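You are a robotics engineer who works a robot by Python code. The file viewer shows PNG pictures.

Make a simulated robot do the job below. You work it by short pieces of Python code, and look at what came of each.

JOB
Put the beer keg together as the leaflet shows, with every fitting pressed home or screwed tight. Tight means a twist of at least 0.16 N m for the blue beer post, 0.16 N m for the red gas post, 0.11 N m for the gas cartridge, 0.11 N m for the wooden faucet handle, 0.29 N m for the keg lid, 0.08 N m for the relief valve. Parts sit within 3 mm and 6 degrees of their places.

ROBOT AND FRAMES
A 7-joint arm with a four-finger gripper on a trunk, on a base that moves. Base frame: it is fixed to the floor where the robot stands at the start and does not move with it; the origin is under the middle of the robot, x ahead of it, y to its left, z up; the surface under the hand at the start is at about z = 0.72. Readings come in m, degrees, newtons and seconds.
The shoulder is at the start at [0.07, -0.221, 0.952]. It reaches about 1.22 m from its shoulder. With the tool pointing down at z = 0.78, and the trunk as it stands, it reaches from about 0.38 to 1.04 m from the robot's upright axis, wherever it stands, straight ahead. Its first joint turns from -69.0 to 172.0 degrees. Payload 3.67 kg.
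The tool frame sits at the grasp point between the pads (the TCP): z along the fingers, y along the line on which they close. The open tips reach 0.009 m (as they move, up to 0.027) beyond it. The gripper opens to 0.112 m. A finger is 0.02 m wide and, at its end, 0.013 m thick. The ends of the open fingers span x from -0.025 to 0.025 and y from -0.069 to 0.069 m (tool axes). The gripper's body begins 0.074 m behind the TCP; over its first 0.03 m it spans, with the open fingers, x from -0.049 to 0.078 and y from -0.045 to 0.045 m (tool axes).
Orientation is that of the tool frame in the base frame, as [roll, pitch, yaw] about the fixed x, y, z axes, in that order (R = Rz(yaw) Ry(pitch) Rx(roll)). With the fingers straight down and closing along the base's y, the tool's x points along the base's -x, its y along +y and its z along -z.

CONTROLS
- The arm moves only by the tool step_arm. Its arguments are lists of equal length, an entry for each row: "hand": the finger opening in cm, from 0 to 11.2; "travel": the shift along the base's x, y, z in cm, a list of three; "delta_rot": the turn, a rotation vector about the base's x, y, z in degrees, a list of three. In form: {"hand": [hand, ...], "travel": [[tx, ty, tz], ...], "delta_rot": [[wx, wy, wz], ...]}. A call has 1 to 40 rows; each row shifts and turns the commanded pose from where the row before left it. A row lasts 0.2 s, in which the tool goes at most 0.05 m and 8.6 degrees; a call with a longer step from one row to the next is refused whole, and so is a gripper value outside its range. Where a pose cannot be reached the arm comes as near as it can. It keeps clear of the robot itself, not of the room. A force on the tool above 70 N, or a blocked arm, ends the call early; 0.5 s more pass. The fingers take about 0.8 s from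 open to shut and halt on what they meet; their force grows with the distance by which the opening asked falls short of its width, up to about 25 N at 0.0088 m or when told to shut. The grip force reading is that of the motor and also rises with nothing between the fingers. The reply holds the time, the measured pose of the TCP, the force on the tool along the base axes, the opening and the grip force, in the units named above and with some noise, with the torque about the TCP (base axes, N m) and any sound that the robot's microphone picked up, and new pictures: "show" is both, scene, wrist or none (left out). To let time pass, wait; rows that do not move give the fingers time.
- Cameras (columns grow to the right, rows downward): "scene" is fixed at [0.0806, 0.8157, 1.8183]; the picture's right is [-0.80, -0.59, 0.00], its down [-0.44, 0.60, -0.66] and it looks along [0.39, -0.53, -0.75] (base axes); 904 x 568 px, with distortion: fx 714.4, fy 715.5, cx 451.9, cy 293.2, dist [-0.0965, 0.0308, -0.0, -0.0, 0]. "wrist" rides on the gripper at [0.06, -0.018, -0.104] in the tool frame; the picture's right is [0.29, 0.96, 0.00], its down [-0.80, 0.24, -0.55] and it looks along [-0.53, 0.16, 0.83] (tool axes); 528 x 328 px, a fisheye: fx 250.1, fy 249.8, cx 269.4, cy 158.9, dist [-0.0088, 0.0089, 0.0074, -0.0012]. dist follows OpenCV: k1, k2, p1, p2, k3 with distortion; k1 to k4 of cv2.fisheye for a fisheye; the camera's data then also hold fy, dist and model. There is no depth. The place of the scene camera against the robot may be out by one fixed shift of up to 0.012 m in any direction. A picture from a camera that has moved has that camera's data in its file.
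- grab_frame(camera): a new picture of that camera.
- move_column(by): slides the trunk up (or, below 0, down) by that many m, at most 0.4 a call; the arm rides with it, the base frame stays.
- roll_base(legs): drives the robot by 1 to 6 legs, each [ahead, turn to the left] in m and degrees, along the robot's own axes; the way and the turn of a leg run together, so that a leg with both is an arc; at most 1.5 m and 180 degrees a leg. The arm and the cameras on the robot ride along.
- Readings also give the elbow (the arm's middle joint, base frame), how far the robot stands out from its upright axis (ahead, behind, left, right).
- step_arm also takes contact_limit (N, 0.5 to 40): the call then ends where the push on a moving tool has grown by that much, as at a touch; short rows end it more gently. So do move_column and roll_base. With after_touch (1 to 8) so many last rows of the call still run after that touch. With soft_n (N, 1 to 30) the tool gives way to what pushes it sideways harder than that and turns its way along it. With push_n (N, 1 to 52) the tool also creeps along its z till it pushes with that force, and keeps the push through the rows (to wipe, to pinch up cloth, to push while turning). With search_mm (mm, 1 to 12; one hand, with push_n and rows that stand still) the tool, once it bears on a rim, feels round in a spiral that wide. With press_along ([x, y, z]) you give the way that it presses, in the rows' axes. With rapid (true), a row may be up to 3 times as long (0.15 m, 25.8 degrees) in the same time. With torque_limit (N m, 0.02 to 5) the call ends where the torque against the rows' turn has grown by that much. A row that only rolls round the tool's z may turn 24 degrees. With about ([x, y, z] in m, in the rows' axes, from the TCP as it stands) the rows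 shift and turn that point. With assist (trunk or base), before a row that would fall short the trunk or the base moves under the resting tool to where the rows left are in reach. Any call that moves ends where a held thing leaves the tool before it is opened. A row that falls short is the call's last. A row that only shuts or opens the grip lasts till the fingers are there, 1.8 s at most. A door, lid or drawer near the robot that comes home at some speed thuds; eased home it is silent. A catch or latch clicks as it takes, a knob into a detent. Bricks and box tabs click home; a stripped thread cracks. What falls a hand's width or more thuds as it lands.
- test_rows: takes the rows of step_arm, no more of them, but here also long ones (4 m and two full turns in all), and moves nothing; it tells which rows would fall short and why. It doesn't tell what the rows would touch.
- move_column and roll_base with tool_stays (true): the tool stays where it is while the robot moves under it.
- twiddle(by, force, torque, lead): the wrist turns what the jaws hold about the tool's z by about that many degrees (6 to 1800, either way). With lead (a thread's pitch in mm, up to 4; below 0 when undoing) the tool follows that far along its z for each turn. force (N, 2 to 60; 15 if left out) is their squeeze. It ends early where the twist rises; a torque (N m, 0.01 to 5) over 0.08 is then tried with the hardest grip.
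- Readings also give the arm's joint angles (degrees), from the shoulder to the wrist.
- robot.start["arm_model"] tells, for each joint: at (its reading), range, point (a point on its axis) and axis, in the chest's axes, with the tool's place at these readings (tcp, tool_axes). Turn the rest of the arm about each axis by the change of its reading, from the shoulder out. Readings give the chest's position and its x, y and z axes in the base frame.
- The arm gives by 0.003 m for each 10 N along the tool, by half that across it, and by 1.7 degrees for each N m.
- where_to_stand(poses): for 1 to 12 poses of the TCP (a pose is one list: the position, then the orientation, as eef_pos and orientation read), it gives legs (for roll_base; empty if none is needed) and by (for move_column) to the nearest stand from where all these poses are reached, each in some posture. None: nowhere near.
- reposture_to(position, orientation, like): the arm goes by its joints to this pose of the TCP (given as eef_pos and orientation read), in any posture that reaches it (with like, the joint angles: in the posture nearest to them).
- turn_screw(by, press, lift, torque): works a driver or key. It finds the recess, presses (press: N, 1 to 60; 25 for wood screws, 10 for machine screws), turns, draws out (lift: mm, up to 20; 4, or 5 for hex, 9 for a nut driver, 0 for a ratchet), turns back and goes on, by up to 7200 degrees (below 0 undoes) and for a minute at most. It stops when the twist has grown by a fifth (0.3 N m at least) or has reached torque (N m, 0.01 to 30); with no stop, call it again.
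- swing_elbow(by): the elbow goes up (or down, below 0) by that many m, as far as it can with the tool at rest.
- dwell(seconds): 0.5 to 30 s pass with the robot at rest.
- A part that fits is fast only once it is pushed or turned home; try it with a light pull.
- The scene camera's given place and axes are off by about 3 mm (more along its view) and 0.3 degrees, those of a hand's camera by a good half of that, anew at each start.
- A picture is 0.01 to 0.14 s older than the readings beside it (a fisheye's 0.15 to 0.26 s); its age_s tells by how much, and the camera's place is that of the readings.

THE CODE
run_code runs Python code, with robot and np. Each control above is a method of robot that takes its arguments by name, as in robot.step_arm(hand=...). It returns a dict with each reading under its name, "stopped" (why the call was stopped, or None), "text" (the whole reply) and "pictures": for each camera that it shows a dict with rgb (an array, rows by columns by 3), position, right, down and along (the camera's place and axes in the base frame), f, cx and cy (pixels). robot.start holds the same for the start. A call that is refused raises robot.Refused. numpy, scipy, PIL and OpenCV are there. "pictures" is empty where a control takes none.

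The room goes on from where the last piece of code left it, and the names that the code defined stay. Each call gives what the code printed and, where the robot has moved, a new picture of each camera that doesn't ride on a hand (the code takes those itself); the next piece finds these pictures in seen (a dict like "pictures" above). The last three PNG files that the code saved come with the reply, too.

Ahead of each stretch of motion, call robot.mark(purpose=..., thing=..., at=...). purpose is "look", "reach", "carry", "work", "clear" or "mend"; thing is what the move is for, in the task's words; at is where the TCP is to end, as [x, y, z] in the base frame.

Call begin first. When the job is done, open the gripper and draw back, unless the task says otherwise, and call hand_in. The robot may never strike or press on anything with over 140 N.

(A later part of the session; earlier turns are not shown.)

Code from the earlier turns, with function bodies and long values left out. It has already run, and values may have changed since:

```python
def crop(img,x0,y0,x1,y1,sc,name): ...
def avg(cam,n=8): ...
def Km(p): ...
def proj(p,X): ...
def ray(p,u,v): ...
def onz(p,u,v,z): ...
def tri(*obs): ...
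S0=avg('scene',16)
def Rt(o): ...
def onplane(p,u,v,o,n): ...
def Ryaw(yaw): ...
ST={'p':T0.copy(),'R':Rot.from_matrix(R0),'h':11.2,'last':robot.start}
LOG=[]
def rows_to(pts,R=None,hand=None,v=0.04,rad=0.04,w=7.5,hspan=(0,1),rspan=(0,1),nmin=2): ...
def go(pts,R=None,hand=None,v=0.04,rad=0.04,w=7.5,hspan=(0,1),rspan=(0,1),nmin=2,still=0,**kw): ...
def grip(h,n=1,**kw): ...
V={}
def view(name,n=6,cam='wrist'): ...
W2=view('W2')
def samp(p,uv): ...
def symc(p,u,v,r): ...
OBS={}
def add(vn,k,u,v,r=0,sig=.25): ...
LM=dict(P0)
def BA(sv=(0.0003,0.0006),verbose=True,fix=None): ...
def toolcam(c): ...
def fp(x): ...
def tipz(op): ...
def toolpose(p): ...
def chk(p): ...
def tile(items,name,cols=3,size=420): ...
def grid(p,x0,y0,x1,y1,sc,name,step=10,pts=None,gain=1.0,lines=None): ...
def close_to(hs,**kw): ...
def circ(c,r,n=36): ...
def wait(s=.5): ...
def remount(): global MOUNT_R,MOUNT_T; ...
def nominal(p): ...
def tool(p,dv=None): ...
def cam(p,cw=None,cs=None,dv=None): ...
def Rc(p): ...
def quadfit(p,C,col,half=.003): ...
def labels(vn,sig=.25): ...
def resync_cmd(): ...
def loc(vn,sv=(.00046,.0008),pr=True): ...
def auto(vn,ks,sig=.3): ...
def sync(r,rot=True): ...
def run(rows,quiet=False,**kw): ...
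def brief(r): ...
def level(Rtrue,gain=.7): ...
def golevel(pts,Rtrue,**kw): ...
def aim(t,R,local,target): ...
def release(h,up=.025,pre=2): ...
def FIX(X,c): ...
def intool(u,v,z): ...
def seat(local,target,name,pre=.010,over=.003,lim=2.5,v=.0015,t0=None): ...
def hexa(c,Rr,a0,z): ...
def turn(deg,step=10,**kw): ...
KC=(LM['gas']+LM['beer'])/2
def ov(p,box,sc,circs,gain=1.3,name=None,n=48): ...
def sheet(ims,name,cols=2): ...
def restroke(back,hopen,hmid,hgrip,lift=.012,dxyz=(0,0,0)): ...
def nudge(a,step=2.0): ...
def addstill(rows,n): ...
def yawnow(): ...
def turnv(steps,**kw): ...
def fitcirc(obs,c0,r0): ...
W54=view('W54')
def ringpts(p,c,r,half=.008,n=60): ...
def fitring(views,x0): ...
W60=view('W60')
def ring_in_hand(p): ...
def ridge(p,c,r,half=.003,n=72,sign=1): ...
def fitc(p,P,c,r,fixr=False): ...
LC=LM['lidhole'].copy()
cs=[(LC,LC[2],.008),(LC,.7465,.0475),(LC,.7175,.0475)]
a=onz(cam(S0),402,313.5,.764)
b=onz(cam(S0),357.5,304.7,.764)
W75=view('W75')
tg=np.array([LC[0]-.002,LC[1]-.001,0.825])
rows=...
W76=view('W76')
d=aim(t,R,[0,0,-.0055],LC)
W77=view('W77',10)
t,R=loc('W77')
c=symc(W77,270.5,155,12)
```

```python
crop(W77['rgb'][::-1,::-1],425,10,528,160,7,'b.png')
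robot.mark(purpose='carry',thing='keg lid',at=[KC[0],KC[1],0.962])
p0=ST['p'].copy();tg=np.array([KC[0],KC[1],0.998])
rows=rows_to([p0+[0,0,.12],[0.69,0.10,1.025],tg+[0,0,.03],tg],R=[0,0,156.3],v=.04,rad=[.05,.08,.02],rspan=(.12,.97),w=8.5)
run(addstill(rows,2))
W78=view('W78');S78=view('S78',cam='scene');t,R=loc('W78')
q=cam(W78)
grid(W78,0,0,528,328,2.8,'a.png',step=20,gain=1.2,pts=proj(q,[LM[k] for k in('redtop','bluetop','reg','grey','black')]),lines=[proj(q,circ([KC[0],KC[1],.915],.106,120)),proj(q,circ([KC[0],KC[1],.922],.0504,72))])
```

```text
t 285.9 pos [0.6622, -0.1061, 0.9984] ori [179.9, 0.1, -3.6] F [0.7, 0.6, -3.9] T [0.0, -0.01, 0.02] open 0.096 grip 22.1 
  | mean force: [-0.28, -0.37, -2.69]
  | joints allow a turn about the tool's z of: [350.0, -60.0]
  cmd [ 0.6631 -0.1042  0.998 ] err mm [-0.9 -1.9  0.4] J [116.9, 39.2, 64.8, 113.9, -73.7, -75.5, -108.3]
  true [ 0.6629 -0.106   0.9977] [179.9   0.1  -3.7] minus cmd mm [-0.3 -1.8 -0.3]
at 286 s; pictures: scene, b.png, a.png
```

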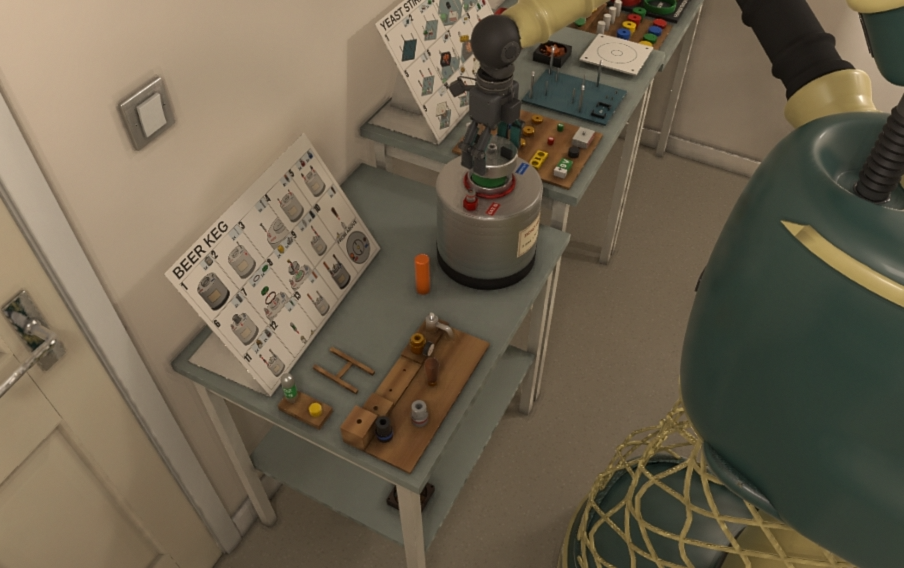

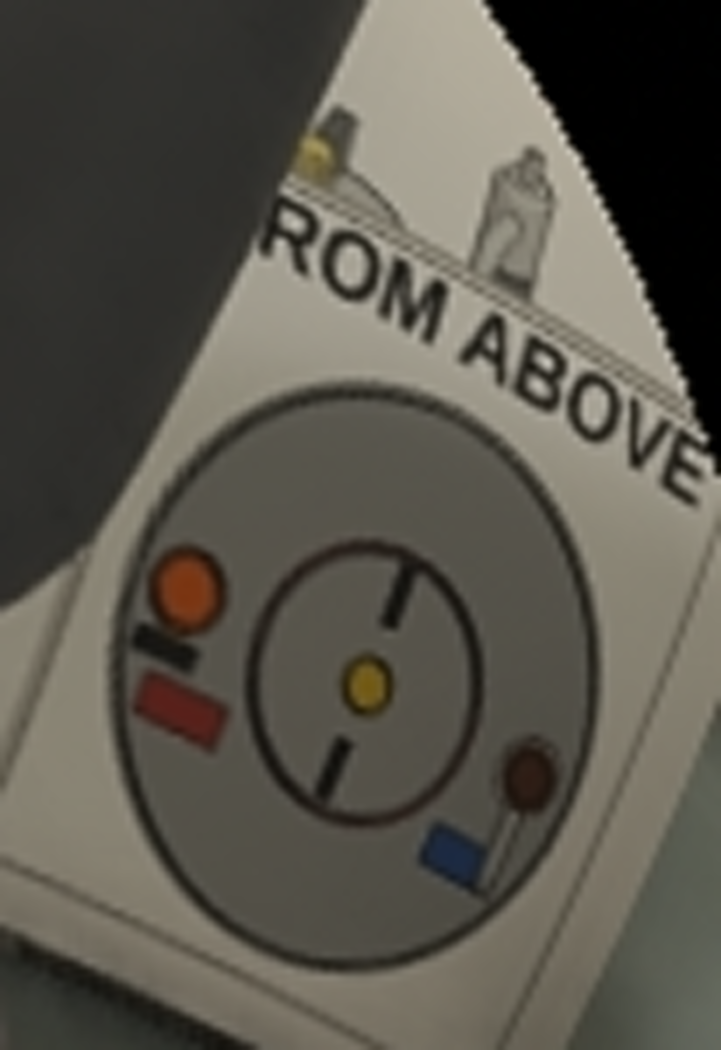

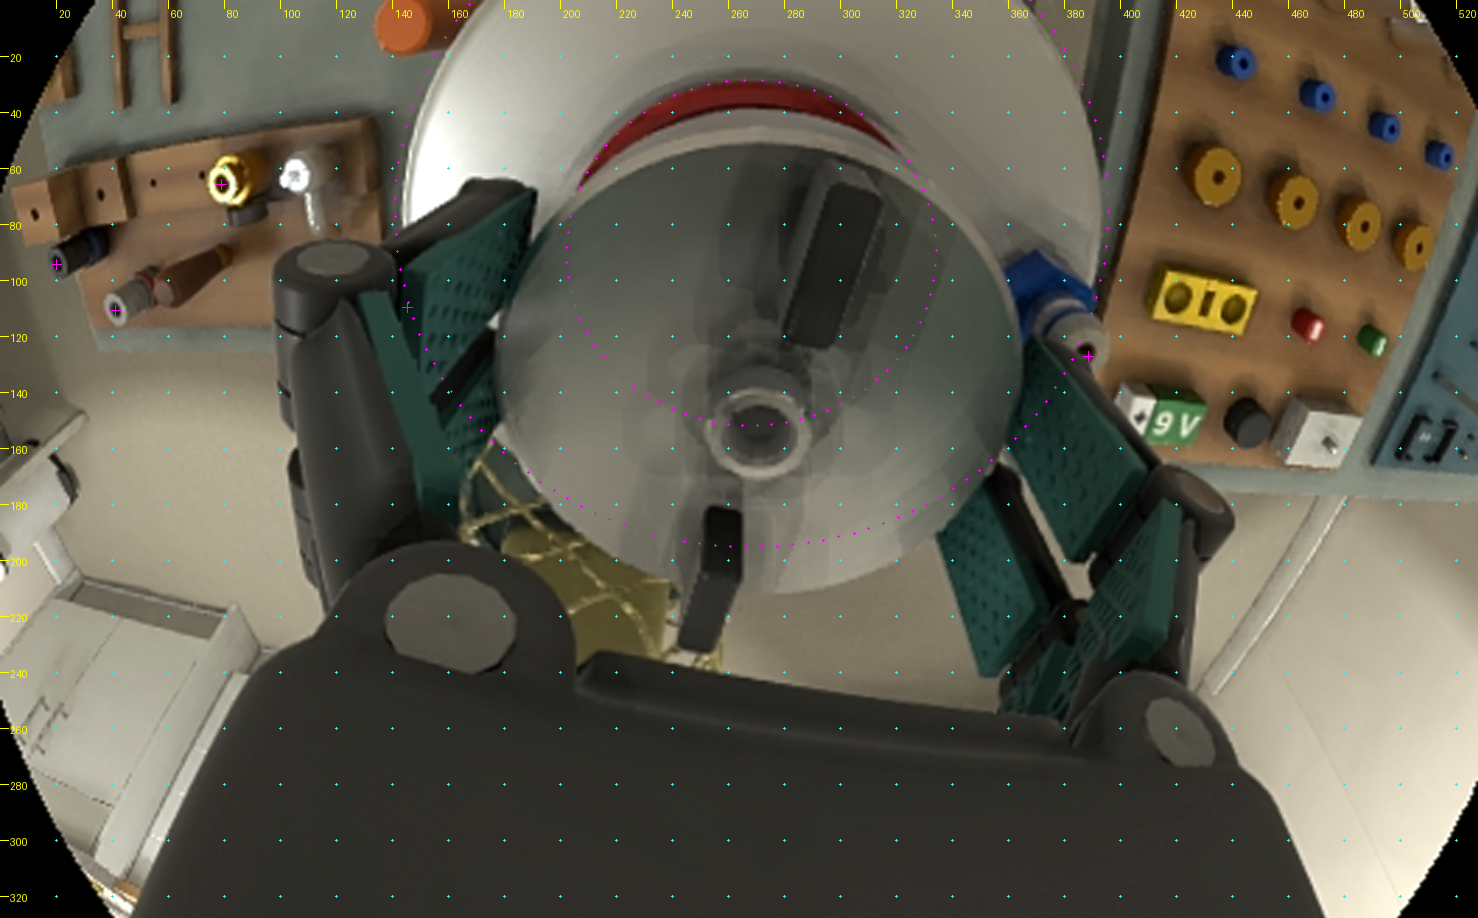

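```python
G={'W48':[(356.5,16.5),(394.5,14),(428,13),(457.5,13)],'W34':[(453.5,82),(473.5,90.7),(491,98.5),(505.5,106)],'W12':[(161.5,100.7),(122,98.5),(88,97.5),(60,97)],'S0':[(510,153),(519.3,141),(528.3,129.3),(537,117.6)]}
for i in range(4):
    o=[(cam(V[vn]),*symc(V[vn],*G[vn][i],3.2)) for vn in G if not(vn=='S0' and i==0)]
    LM['gear%d'%i],r_=tri(*o);print(LM['gear%d'%i],r_)
LM['bluetop'][2]=LM['redtop'][2]=.9582
ALL=dict(reg=.007,grey=.008,black=.008,gear0=.004,gear1=.004,gear2=.004,gear3=.004)
auto('W78',ALL);t,R=loc('W78');print({k:np.round(proj(cam(W78),LM[k])[0]-o[:2],1) for (v,k),o in OBS.items() if v=='W78'})
LOCL=np.array([0,-.0002,.033])
d=aim(t,R,LOCL,[KC[0],KC[1],.942]);print(d*1e3);p0=ST['p']+[d[0],d[1],0]
golevel([p0+[0,0,-.005],p0+[0,0,d[2]]],R,v=.008,rad=.003,still=2)
W79=view('W79');auto('W79',ALL);t,R=loc('W79');print('offset',aim(t,R,LOCL,[KC[0],KC[1],.937])*1e3)
q=cam(W79)
grid(W79,120,0,440,200,4.3,'a.png',step=20,gain=1.2,pts=proj(q,[LM[k] for k in('redtop','bluetop')]),lines=[proj(q,circ([KC[0],KC[1],.915],.1035,120)),proj(q,circ([KC[0],KC[1],.922],.0504,72))])
```

```text
[ 0.7328 -0.2931  0.8389] [array([0. , 0.1]), array([-0. , -0.1]), array([-0.,  0.])]
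[ 0.7408 -0.3446  0.8389] [array([-0.1, -0.1]), array([-0.1, -0.1]), array([-0., -0.]), array([ 0.1, -0.1])]
[ 0.7486 -0.3959  0.839 ] [array([-0.1, -0. ]), array([-0. , -0.1]), array([ 0. , -0.1]), array([ 0.1, -0.1])]
[ 0.7566 -0.4473  0.8392] [array([-0.1, -0.1]), array([-0.1,  0. ]), array([-0. ,  0.2]), array([ 0.1, -0. ])]
loc W78 7 dv [-0.22 -0.18  0.29] rms px 0.1
  true [ 0.6626 -0.1062  0.998 ] [179.9    0.11  -3.68] minus cmd mm [-0.5 -2.   0. ]
{'reg': array([0.2, 0.1]), 'grey': array([-0. ,  0.2]), 'black': array([-0.1,  0.1]), 'gear0': array([-0. , -0.1]), 'gear1': array([ 0. , -0.1]), 'gear2': array([0. , 0.1]), 'gear3': array([0.1, 0. ])}
[  0.558    1.8144 -23.0299]
t 287.7 pos [0.6617, -0.1041, 0.9745] ori [-180.0, 0.1, -3.4] F [-0.1, -0.5, -2.4] T [0.01, -0.01, 0.02] open 0.096 grip 21.6 
  | mean force: [-0.34, 0.11, -2.42]
  | joints allow a turn about the tool's z of: [350.0, -60.0]
  cmd [ 0.6637 -0.1024  0.975 ] err mm [-2.  -1.7 -0.5] J [115.0, 38.9, 64.5, 114.1, -75.6, -74.3, -107.9]
loc W79 7 dv [0.4  0.38 0.07] rms px 0.12
  true [ 0.6627 -0.1036  0.9749] [-180.      0.11   -3.28] minus cmd mm [-1.  -1.2 -0.1]
offset [ 0.4783 -0.8291 -4.8694]
at 288 s; pictures: scene, a.png
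```

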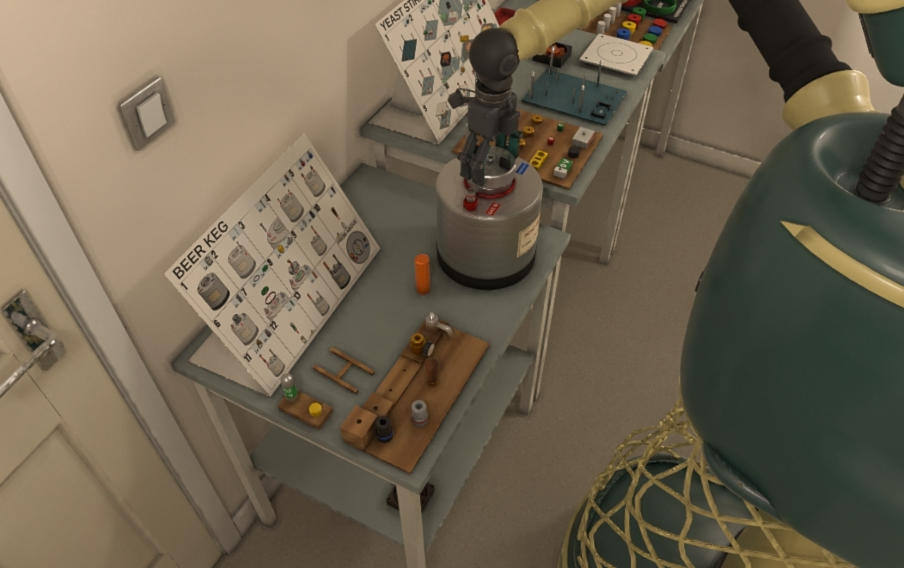

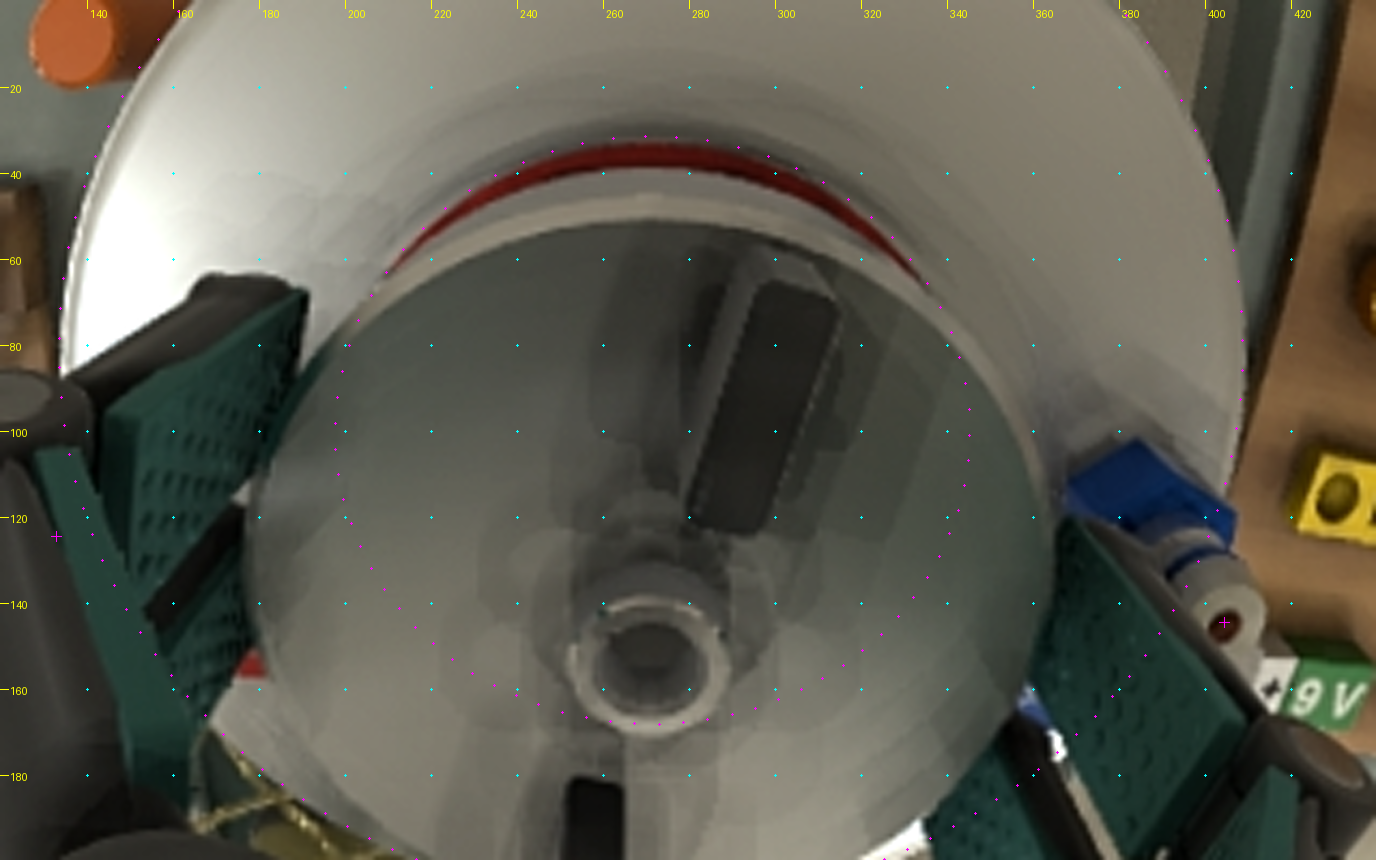

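```python
d=aim(t,R,LOCL,[KC[0],KC[1],.937]);p0=ST['p']+[d[0],d[1]*.8,0]
r=go([p0+[0,0,-.0005],p0+[0,0,d[2]-.014]],v=.0015,rad=.0005,contact_limit=4)
W80=view('W80');ALL['bluetop']=.004;auto('W80',ALL);t,R=loc('W80');print('lid bottom',t+R@LOCL,KC)
```

```text
t 290.5 pos [0.6636, -0.104, 0.9624] ori [179.9, 0.1, -3.4] F [-0.3, -8.8, -0.5] T [-0.31, 0.07, -0.04] open 0.096 grip 22.3 STOP
  | joints allow a turn about the tool's z of: [350.0, -60.0]
  | stopped in row 12: the force on the tool changed by as much as was asked; the commanded pose now lies on the row's line, as far along as the tool got
  cmd [ 0.6642 -0.1031  0.9624] err mm [-0.6 -0.9 -0. ] J [114.4, 38.8, 63.7, 114.2, -76.4, -73.4, -107.8]
loc W80 8 dv [-0.06 -0.06  0.46] rms px 0.11
  true [ 0.6631 -0.1044  0.9629] [179.92   0.13  -3.31] minus cmd mm [-1.1 -1.4  0.5]
lid bottom [ 0.663  -0.1043  0.9299] [ 0.6631 -0.1042  0.9317]
at 291 s; pictures: scene
```

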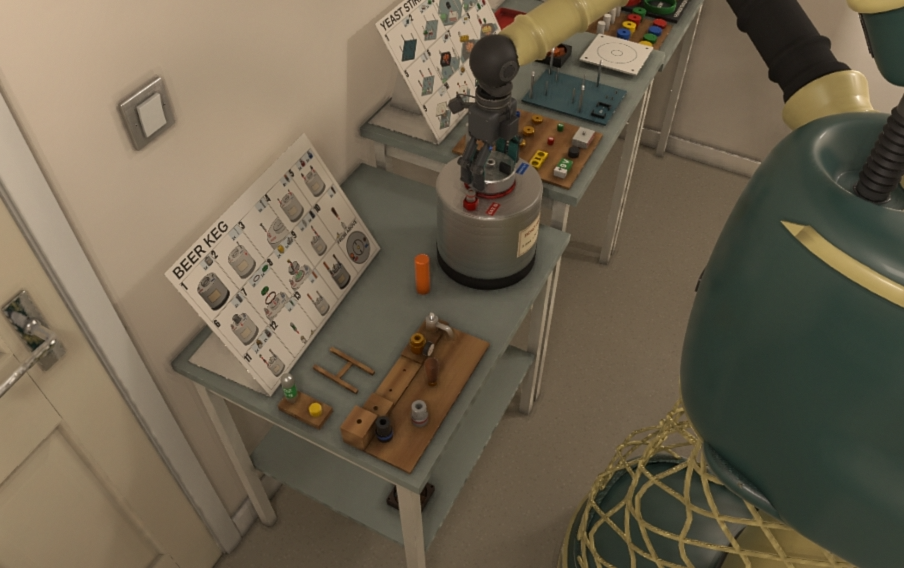

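```python
robot.mark(purpose='work',thing='keg lid',at=[KC[0],KC[1],0.958])
r=go(ST['p']+[0,-.0013,0],v=.001,still=1)
if np.hypot(*r['wrist_force'][:2])<5:
    r=turn(280,10,push_n=4,torque_limit=0.15)
    r=wait();brief(r)
W81=view('W81');labels('W81');auto('W81',ALL);t,R=loc('W81');c=symc(W81,270.5,154,12);print(c,'lid bottom',t+R@LOCL)
grid(W81,100,0,440,240,4,'a.png',step=20,gain=1.2)
```

```text
t 291.2 pos [0.6635, -0.1041, 0.9624] ori [-179.9, 0.2, -3.1] F [0.0, 6.0, -3.1] T [-0.53, -0.07, 0.06] open 0.096 grip 22.5 
  | joints allow a turn about the tool's z of: [350.0, -60.0]
  cmd [ 0.6642 -0.1044  0.9624] err mm [-0.7  0.3 -0. ] J [114.4, 38.9, 63.7, 114.2, -76.3, -73.4, -107.8]
loc W81 8 dv [-0.04 -0.09  0.47] rms px 0.1
  true [ 0.663  -0.1046  0.9629] [-179.99    0.17   -3.21] minus cmd mm [-1.1 -0.2  0.5]
[270.3749 153.0204] lid bottom [ 0.663  -0.1044  0.9299]
at 291 s; pictures: scene, a.png
```

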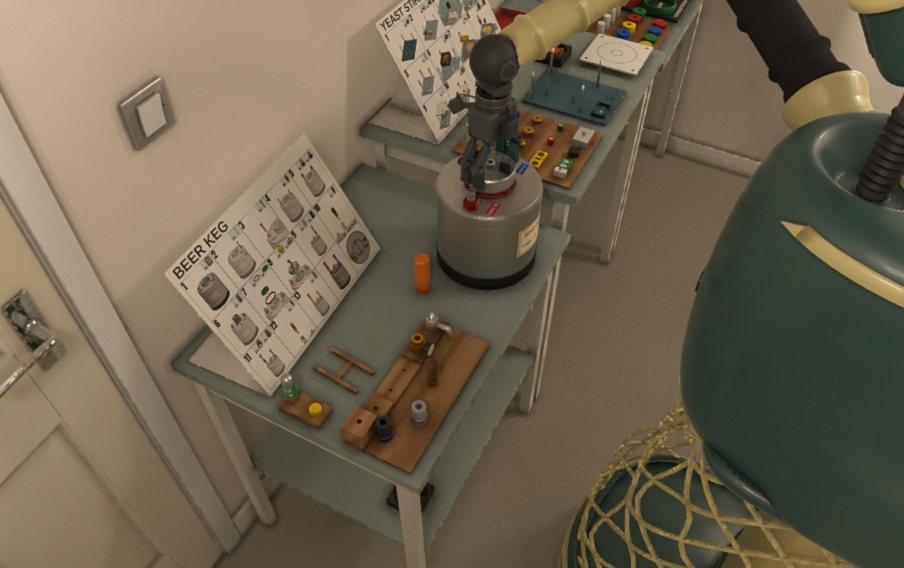

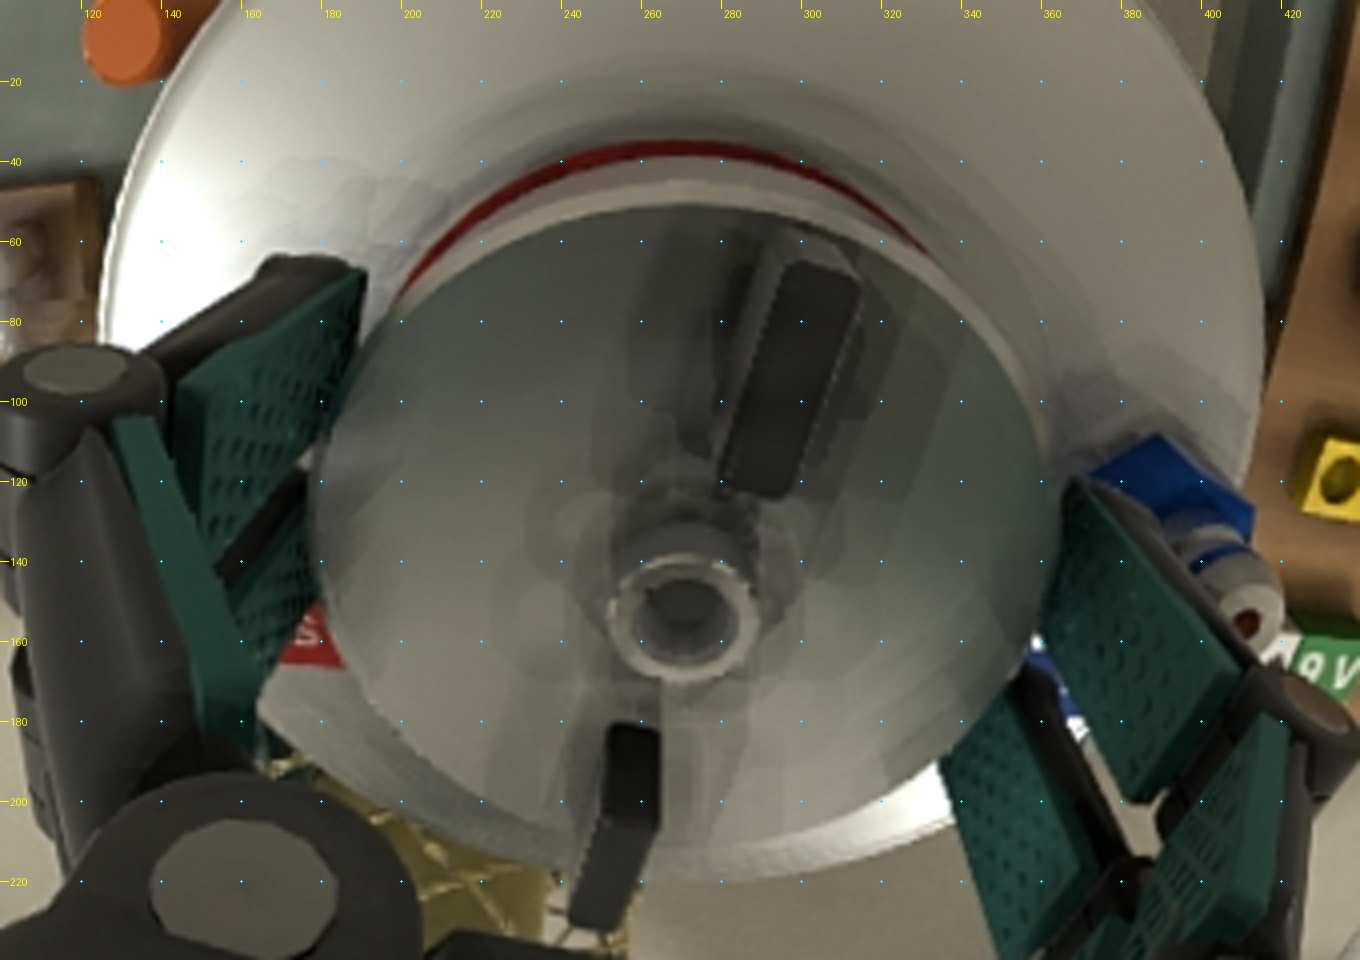

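```python
rows=dict(hand=[ST['h']]*29,travel=[[0,.05,0]]+[[0,0,0]]*28,delta_rot=[[0,0,-4]]+[[0,0,-10]]*27+[[0,0,-5]])
r=run(rows,push_n=4,torque_limit=0.15)
r=wait();brief(r)
W82=view('W82');labels('W82');auto('W82',ALL);t,R=loc('W82');c=symc(W82,270.5,154,12);print(c,'lid bottom',t+R@LOCL)
grid(W82,100,0,440,240,4,'a.png',step=20,gain=1.2)
```

```text
t 297.4 pos [0.6623, -0.1051, 0.9608] ori [179.8, -0.1, 77.6] F [-0.4, 0.2, -0.6] T [0.08, -0.28, 0.01] open 0.096 grip 22.2 
  | joints allow a turn about the tool's z of: [70.0, -340.0]
  cmd [ 0.6642 -0.1039  0.9608] err mm [-1.9 -1.2  0. ] J [144.8, 4.3, 17.1, 114.4, -23.5, -34.6, 133.9]
t 297.9 pos [0.6623, -0.1051, 0.9608] ori [179.8, -0.1, 77.6] F [-0.1, 1.6, -2.7] T [0.07, -0.31, -0.04] open 0.096 grip 22.2 
  | mean force: [-0.81, 1.15, 0.22]
no bluetop [279.3681 245.336 ] [264.7754 250.8513]
loc W82 6 dv [ 0.12  0.87 -0.45] rms px 0.34
  true [ 0.6631 -0.1036  0.9608] [179.85  -0.09  77.66] minus cmd mm [-1.1  0.3  0. ]
[270.6732 153.3735] lid bottom [ 0.663  -0.1035  0.9278]
at 298 s; pictures: scene, a.png
```

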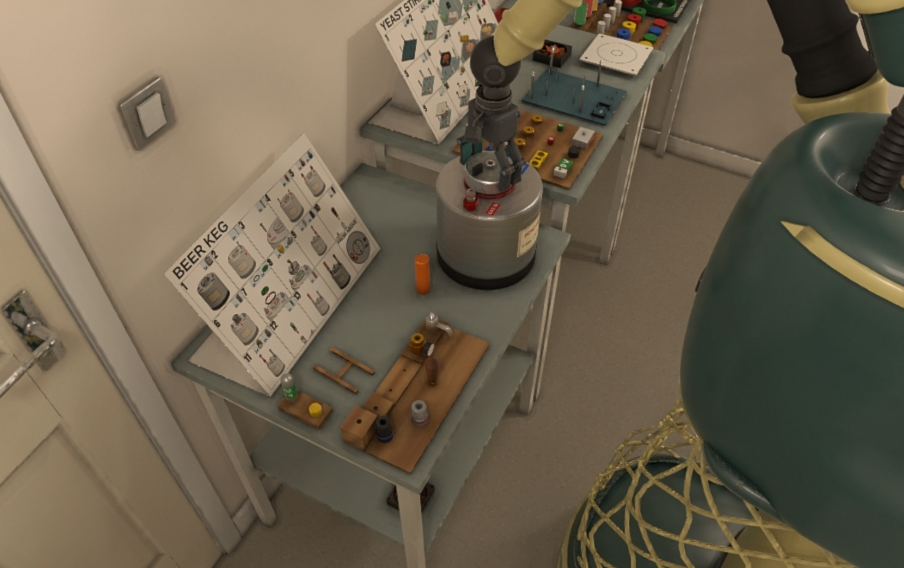

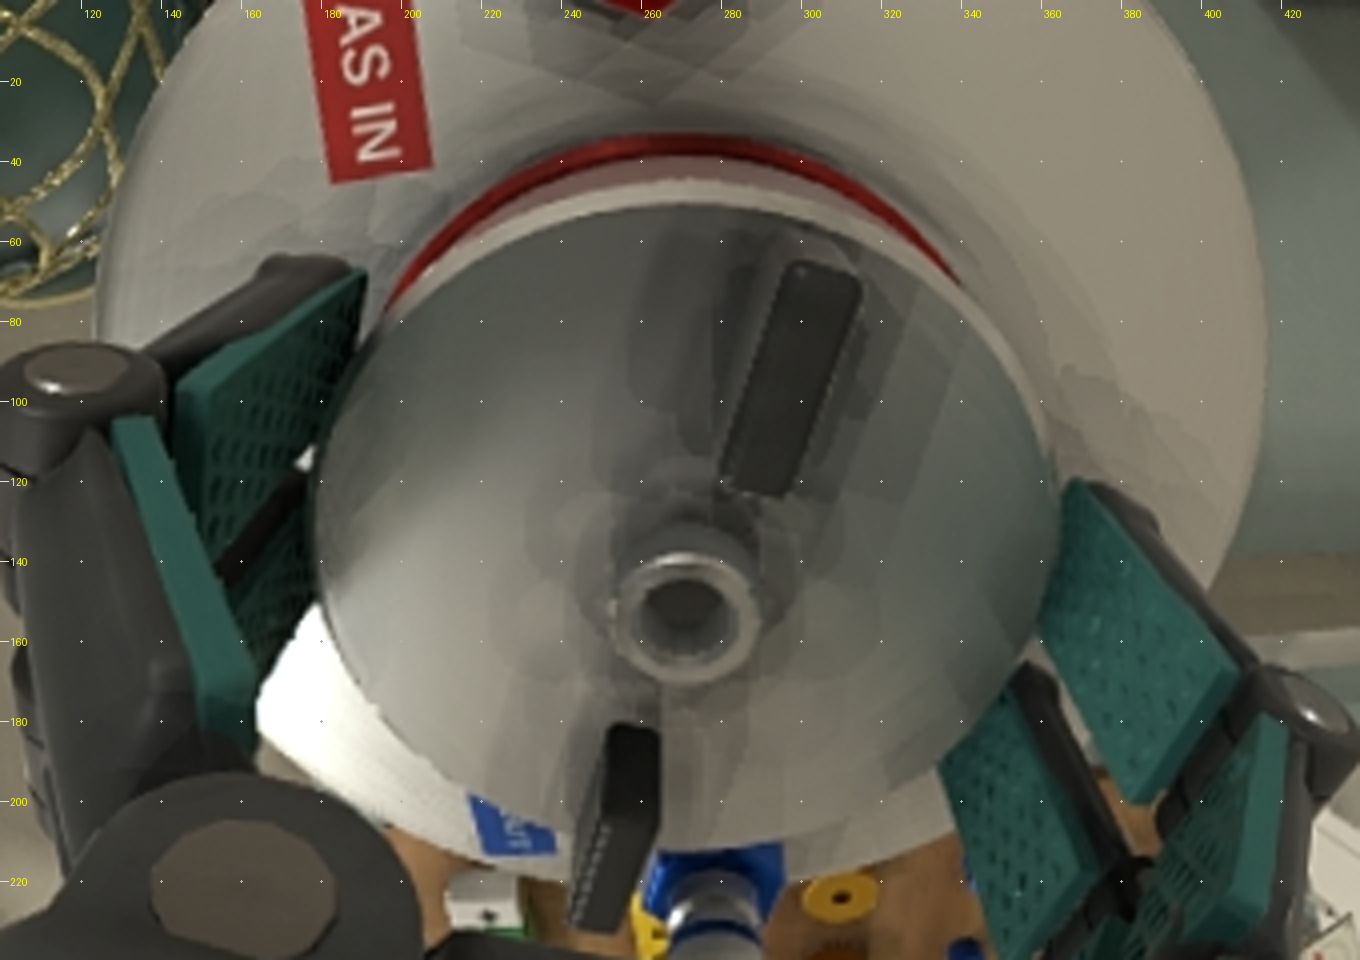

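```python
r=restroke(290,10.3,10.5,8.8)
if not r['stopped'] and .094<r['opening']<.099:
    r=turnv([5]+[10]*19+[7]+[5]*19,push_n=4,torque_limit=0.15)
```

```text
t 302.6 pos [0.6632, -0.1049, 0.9597] ori [-179.9, 0.1, 7.8] F [1.2, 2.9, 0.1] T [-0.35, -0.01, 0.01] open 0.0971 grip 22.9 
  | mean force: [-0.18, 0.86, 0.58]
  | joints allow a turn about the tool's z of: [360.0, -50.0]
  cmd [ 0.6642 -0.1039  0.9608] err mm [-1.  -1.  -1.1] J [118.7, 36.9, 57.8, 114.2, -73.7, -68.8, -120.0]
t 311.0 pos [0.6629, -0.104, 0.9563] ori [180.0, 0.1, 70.6] F [1.0, 1.6, 0.7] T [-0.03, -0.07, 0.07] open 0.0971 grip 22.1 
  | joints allow a turn about the tool's z of: [30.0, -350.0]
  cmd [ 0.6642 -0.1039  0.9563] err mm [-1.3 -0.1  0. ] J [146.9, -6.8, 8.9, 114.3, 1.4, -32.1, 119.5]
at 311 s; pictures: scene
```

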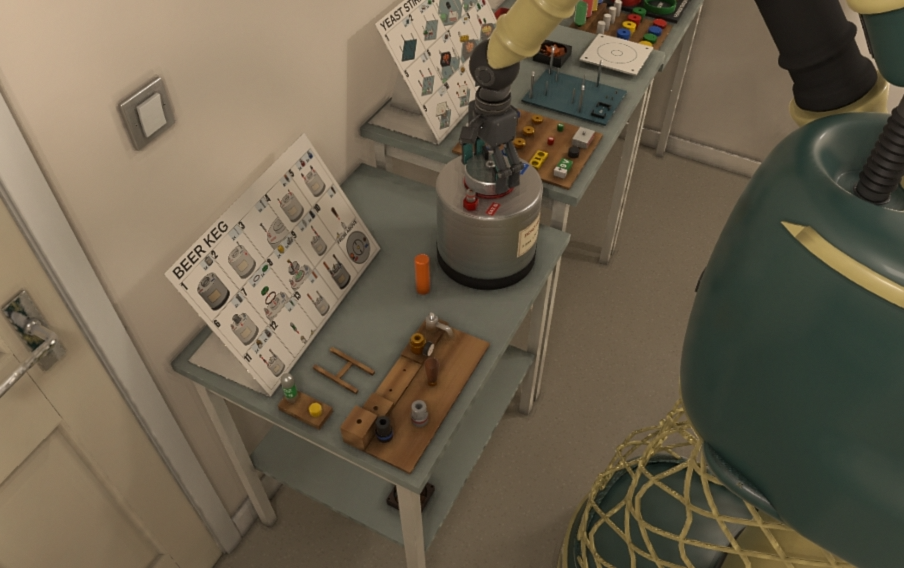

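```python
r=restroke(220,10.3,10.5,8.8,dxyz=(0,0,.003))
W83=view('W83');labels('W83');auto('W83',ALL);t,R=loc('W83');c=symc(W83,270.5,151,12);print(c,[intool(*c,z) for z in(-.004,-.002,0)])
if not r['stopped'] and .094<r['opening']<.099:
    r=turnv([3]+[5]*39,push_n=4,torque_limit=0.15)
```

```text
t 315.1 pos [0.6627, -0.1046, 0.9582] ori [-179.8, -0.1, -69.2] F [0.1, -0.5, 3.8] T [-0.11, 0.58, 0.04] open 0.0971 grip 21.7 
  | mean force: [0.0, 0.17, 0.86]
  | joints allow a turn about the tool's z of: [260.0, -130.0]
  cmd [ 0.6642 -0.1039  0.9593] err mm [-1.5 -0.7 -1.1] J [129.9, 29.1, 42.7, 114.4, -64.3, -56.3, -48.0]
loc W83 7 dv [ 1.02 -0.45 -0.36] rms px 0.57
  true [ 0.6636 -0.105   0.958 ] [-179.8    -0.08  -69.19] minus cmd mm [-0.5 -1.1 -1.3]
[270.8103 155.9545] [array([-0.0018,  0.0005, -0.004 ]), array([-0.003 ,  0.0009, -0.002 ]), array([-0.0042,  0.0013,  0.    ])]
t 321.9 pos [0.6623, -0.1046, 0.9544] ori [179.8, 0.1, 143.7] F [0.7, 0.7, 0.8] T [-0.53, 0.48, -0.3] open 0.097 grip 21.4 STOP
  | joints allow a turn about the tool's z of: [90.0, -270.0]
  | stopped in row 32: the torque grew by the amount asked; the commanded pose is now the measured one
  cmd [ 0.6642 -0.1039  0.9544] err mm [-1.9 -0.7  0. ] J [144.6, 3.2, 16.3, 114.4, -21.7, -33.6, 66.4]
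at 322 s; pictures: scene
```

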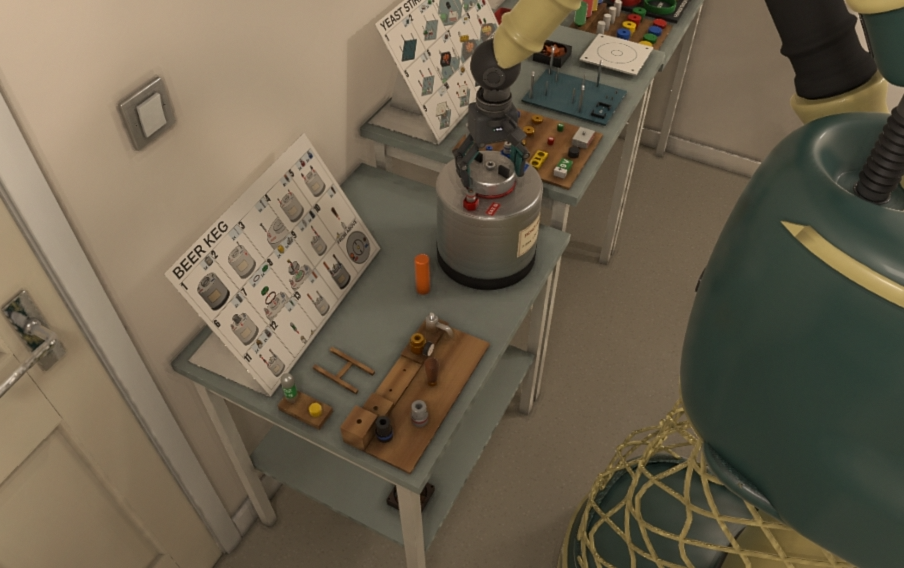

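```python
r=nudge(2.0)
tz=[r['torque'][2],wait()['torque'][2]];print(tz)
```

```text
yaw 142.9 T [-0.56, 0.53, 0.31] F [0.7, -1.0, 2.9] open 0.097  []
[0.31, 0.15]
at 323 s; pictures: scene
```

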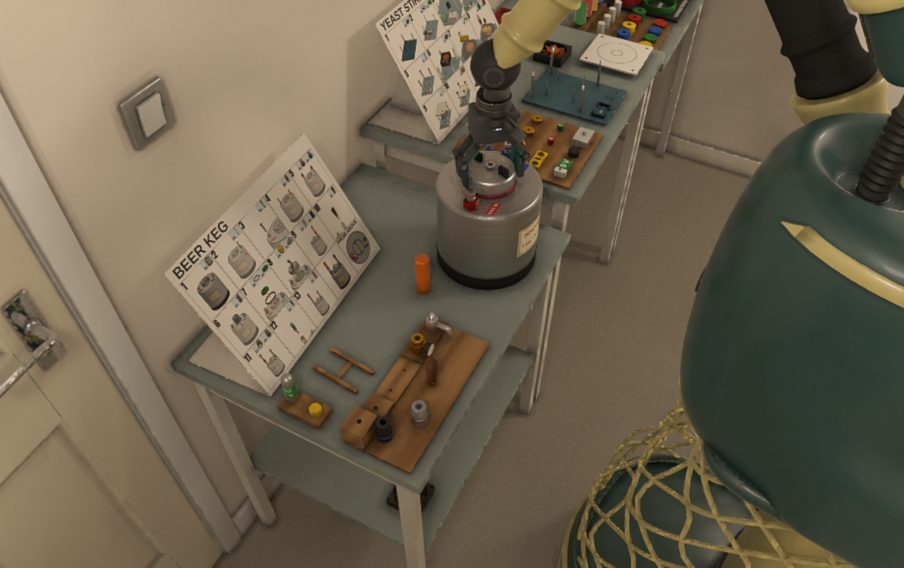

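```python
r=nudge(4.0)
W84=view('W84');labels('W84');t,R=loc('W84')
grid(W84,100,0,440,240,4,'a.png',step=20,gain=1.2)
```

```text
yaw 139.0 T [0.64, -0.62, 0.58] F [-1.6, 0.9, -0.1] open 0.097  []
loc W84 1 dv [-0.84 -0.86 -0.19] rms px 0.14
  true [ 0.6618 -0.1049  0.9546] [179.84   0.01 139.05] minus cmd mm [-2.4 -1.1  0.2]
at 324 s; pictures: scene, a.png
```

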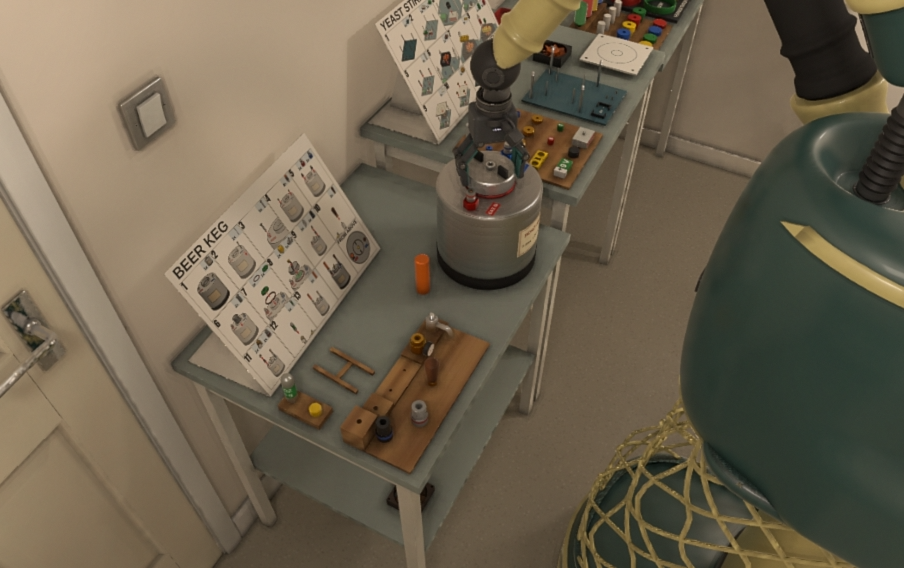

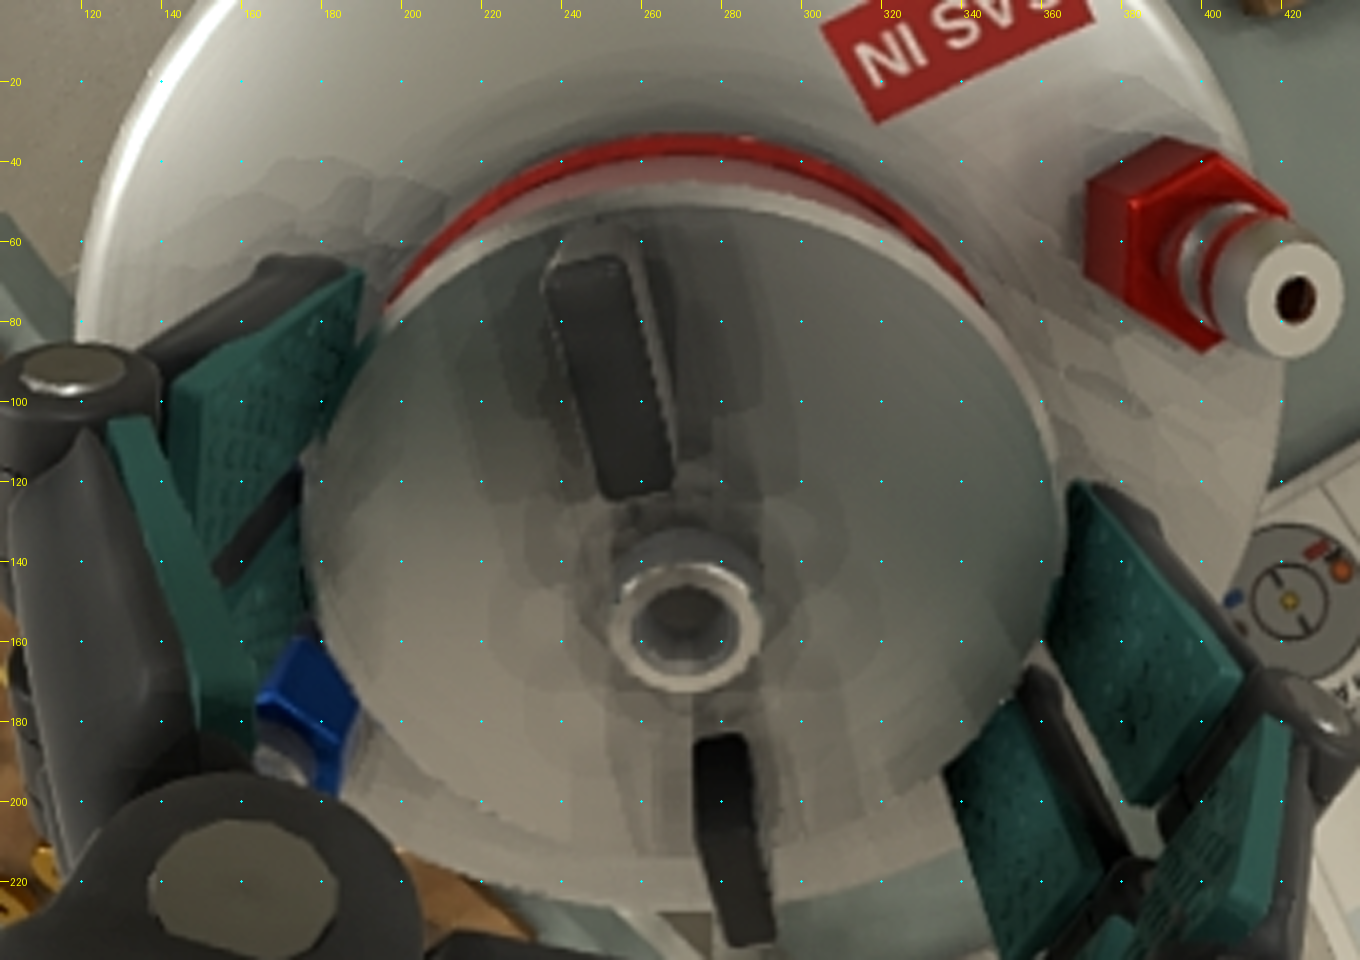

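```python
print([l for t_ in LOG[-6:] for l in t_.split('\n') if 'heard' in l])
for i in range(4):
    r=wait();print(r['torque'],r['wrist_force'],r['orientation'],[l for l in r['text'].split('\n') if 'heard' in l])
S84=view('S84',cam='scene');print(labels('S84'),{k:np.round(np.array(OBS[('S84',k)][:2])-OBS[('S0',k)][:2],2) for (v,k) in OBS if v=='S84'})
for k in [k for k in OBS if k[0]=='S84']: del OBS[k]
```

```text
[]
[0.29, -0.37, 0.55] [0.7, 3.0, -0.6] [180.0, 0.0, 138.8] []
[-0.64, 0.67, 0.28] [-0.4, 0.5, -0.2] [179.9, 0.0, 138.6] []
[-0.32, 0.41, 0.15] [-1.7, 0.2, 1.7] [-180.0, 0.0, 138.5] []
[0.61, -0.66, 0.32] [-1.5, 1.1, -0.1] [-179.9, 0.0, 138.3] []
2 {'G1': array([-0.25,  0.45]), 'G2': array([-0.29,  0.43])}
at 326 s; pictures: scene
```

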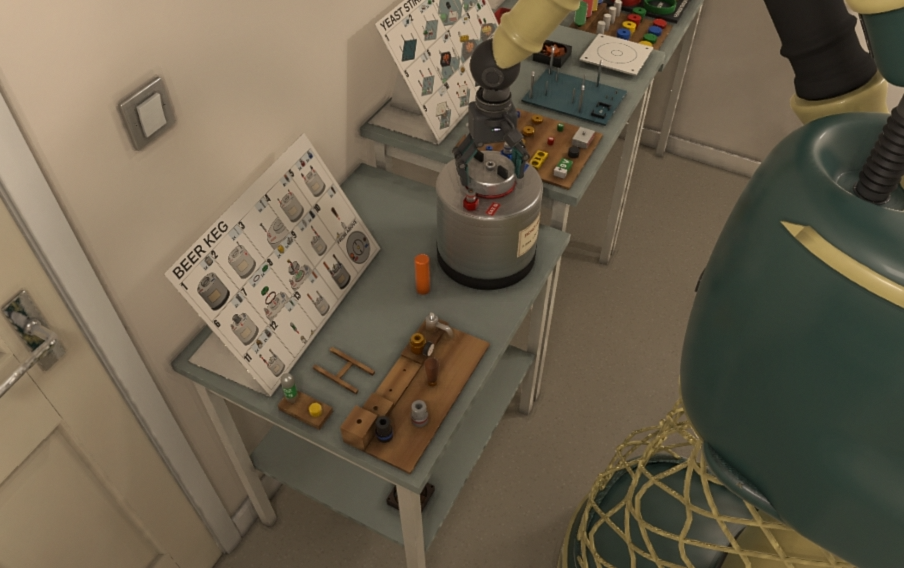

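```python
robot.mark(purpose='clear',thing='keg lid',at=list(ST['p']+[0,0,.06]))
rows=dict(hand=[10.0,10.4,10.4,10.4,10.4,10.4,10.4,10.4],travel=[[0,0,0],[0,0,0],[0,0,1],[0,0,2],[0,0,2],[0,0,1.2],[0,0,0],[0,0,0]],delta_rot=[[0,0,0]]*4+[[0,0,5],[0,0,7],[0,0,0],[0,0,0]])
run(rows)
W85=view('W85',10);S85=view('S85',12,cam='scene')
auto('W85',dict(reg=.007,gear0=.004,gear1=.004,gear2=.004,gear3=.004));t,R=loc('W85')
labels('W85');labels('S85');auto('W85',dict(redtop=.005,bluetop=.005))
for vn in('W85','S85'): print(vn,{k:np.round(np.array(o[:2])-proj(cam(V[vn]),LM[k])[0],1).tolist() for (v,k),o in OBS.items() if v==vn})
q=cam(W85)
grid(W85,0,0,528,328,2.8,'a.png',step=20,gain=1.2,pts=proj(q,[LM[k] for k in('redtop','bluetop','reg','gear0','gear1','gear2','gear3')]+[[KC[0],KC[1],.960]]))
```

```text
t 327.5 pos [0.6629, -0.1038, 1.0183] ori [-180.0, 0.0, 150.0] F [-0.4, 0.2, 0.7] T [0.0, 0.02, 0.03] open 0.1045 grip 0.2 
  | mean force: [-0.08, -0.32, -0.12]
  | joints allow a turn about the tool's z of: [100.0, -270.0]
  cmd [ 0.6642 -0.1039  1.0164] err mm [-1.3  0.1  1.9] J [149.2, 6.2, 18.8, 113.4, -22.7, -40.8, 61.0]
no gear0 [152.2184 150.5391] [150.3279 153.2283]
no gear1 [128.6174 161.6502] [131.754 156.544]
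no gear2 [108.8356 171.2568] [113.385  168.7684]
no gear3 [ 92.2615 179.693 ] [ 96.8279 181.4003]
  true [ 0.6628 -0.1036  1.0179] [179.95   0.02 150.01] minus cmd mm [-1.4  0.3  1.5]
W85 {'B2': [-1.4, -0.8], 'G0': [-1.1, -1.0], 'G1': [-1.0, -1.0], 'G2': [-1.0, -1.0], 'G3': [-1.1, -1.0], 'redtop': [-0.7, -1.3], 'bluetop': [-0.3, -0.9]}
S85 {'B0': [0.0, 0.1], 'B1': [0.1, 0.2], 'B2': [0.2, 0.2], 'B3': [0.4, 0.2], 'G1': [-0.5, 0.3], 'G2': [-0.0, 0.4]}
at 328 s; pictures: scene, a.png
```

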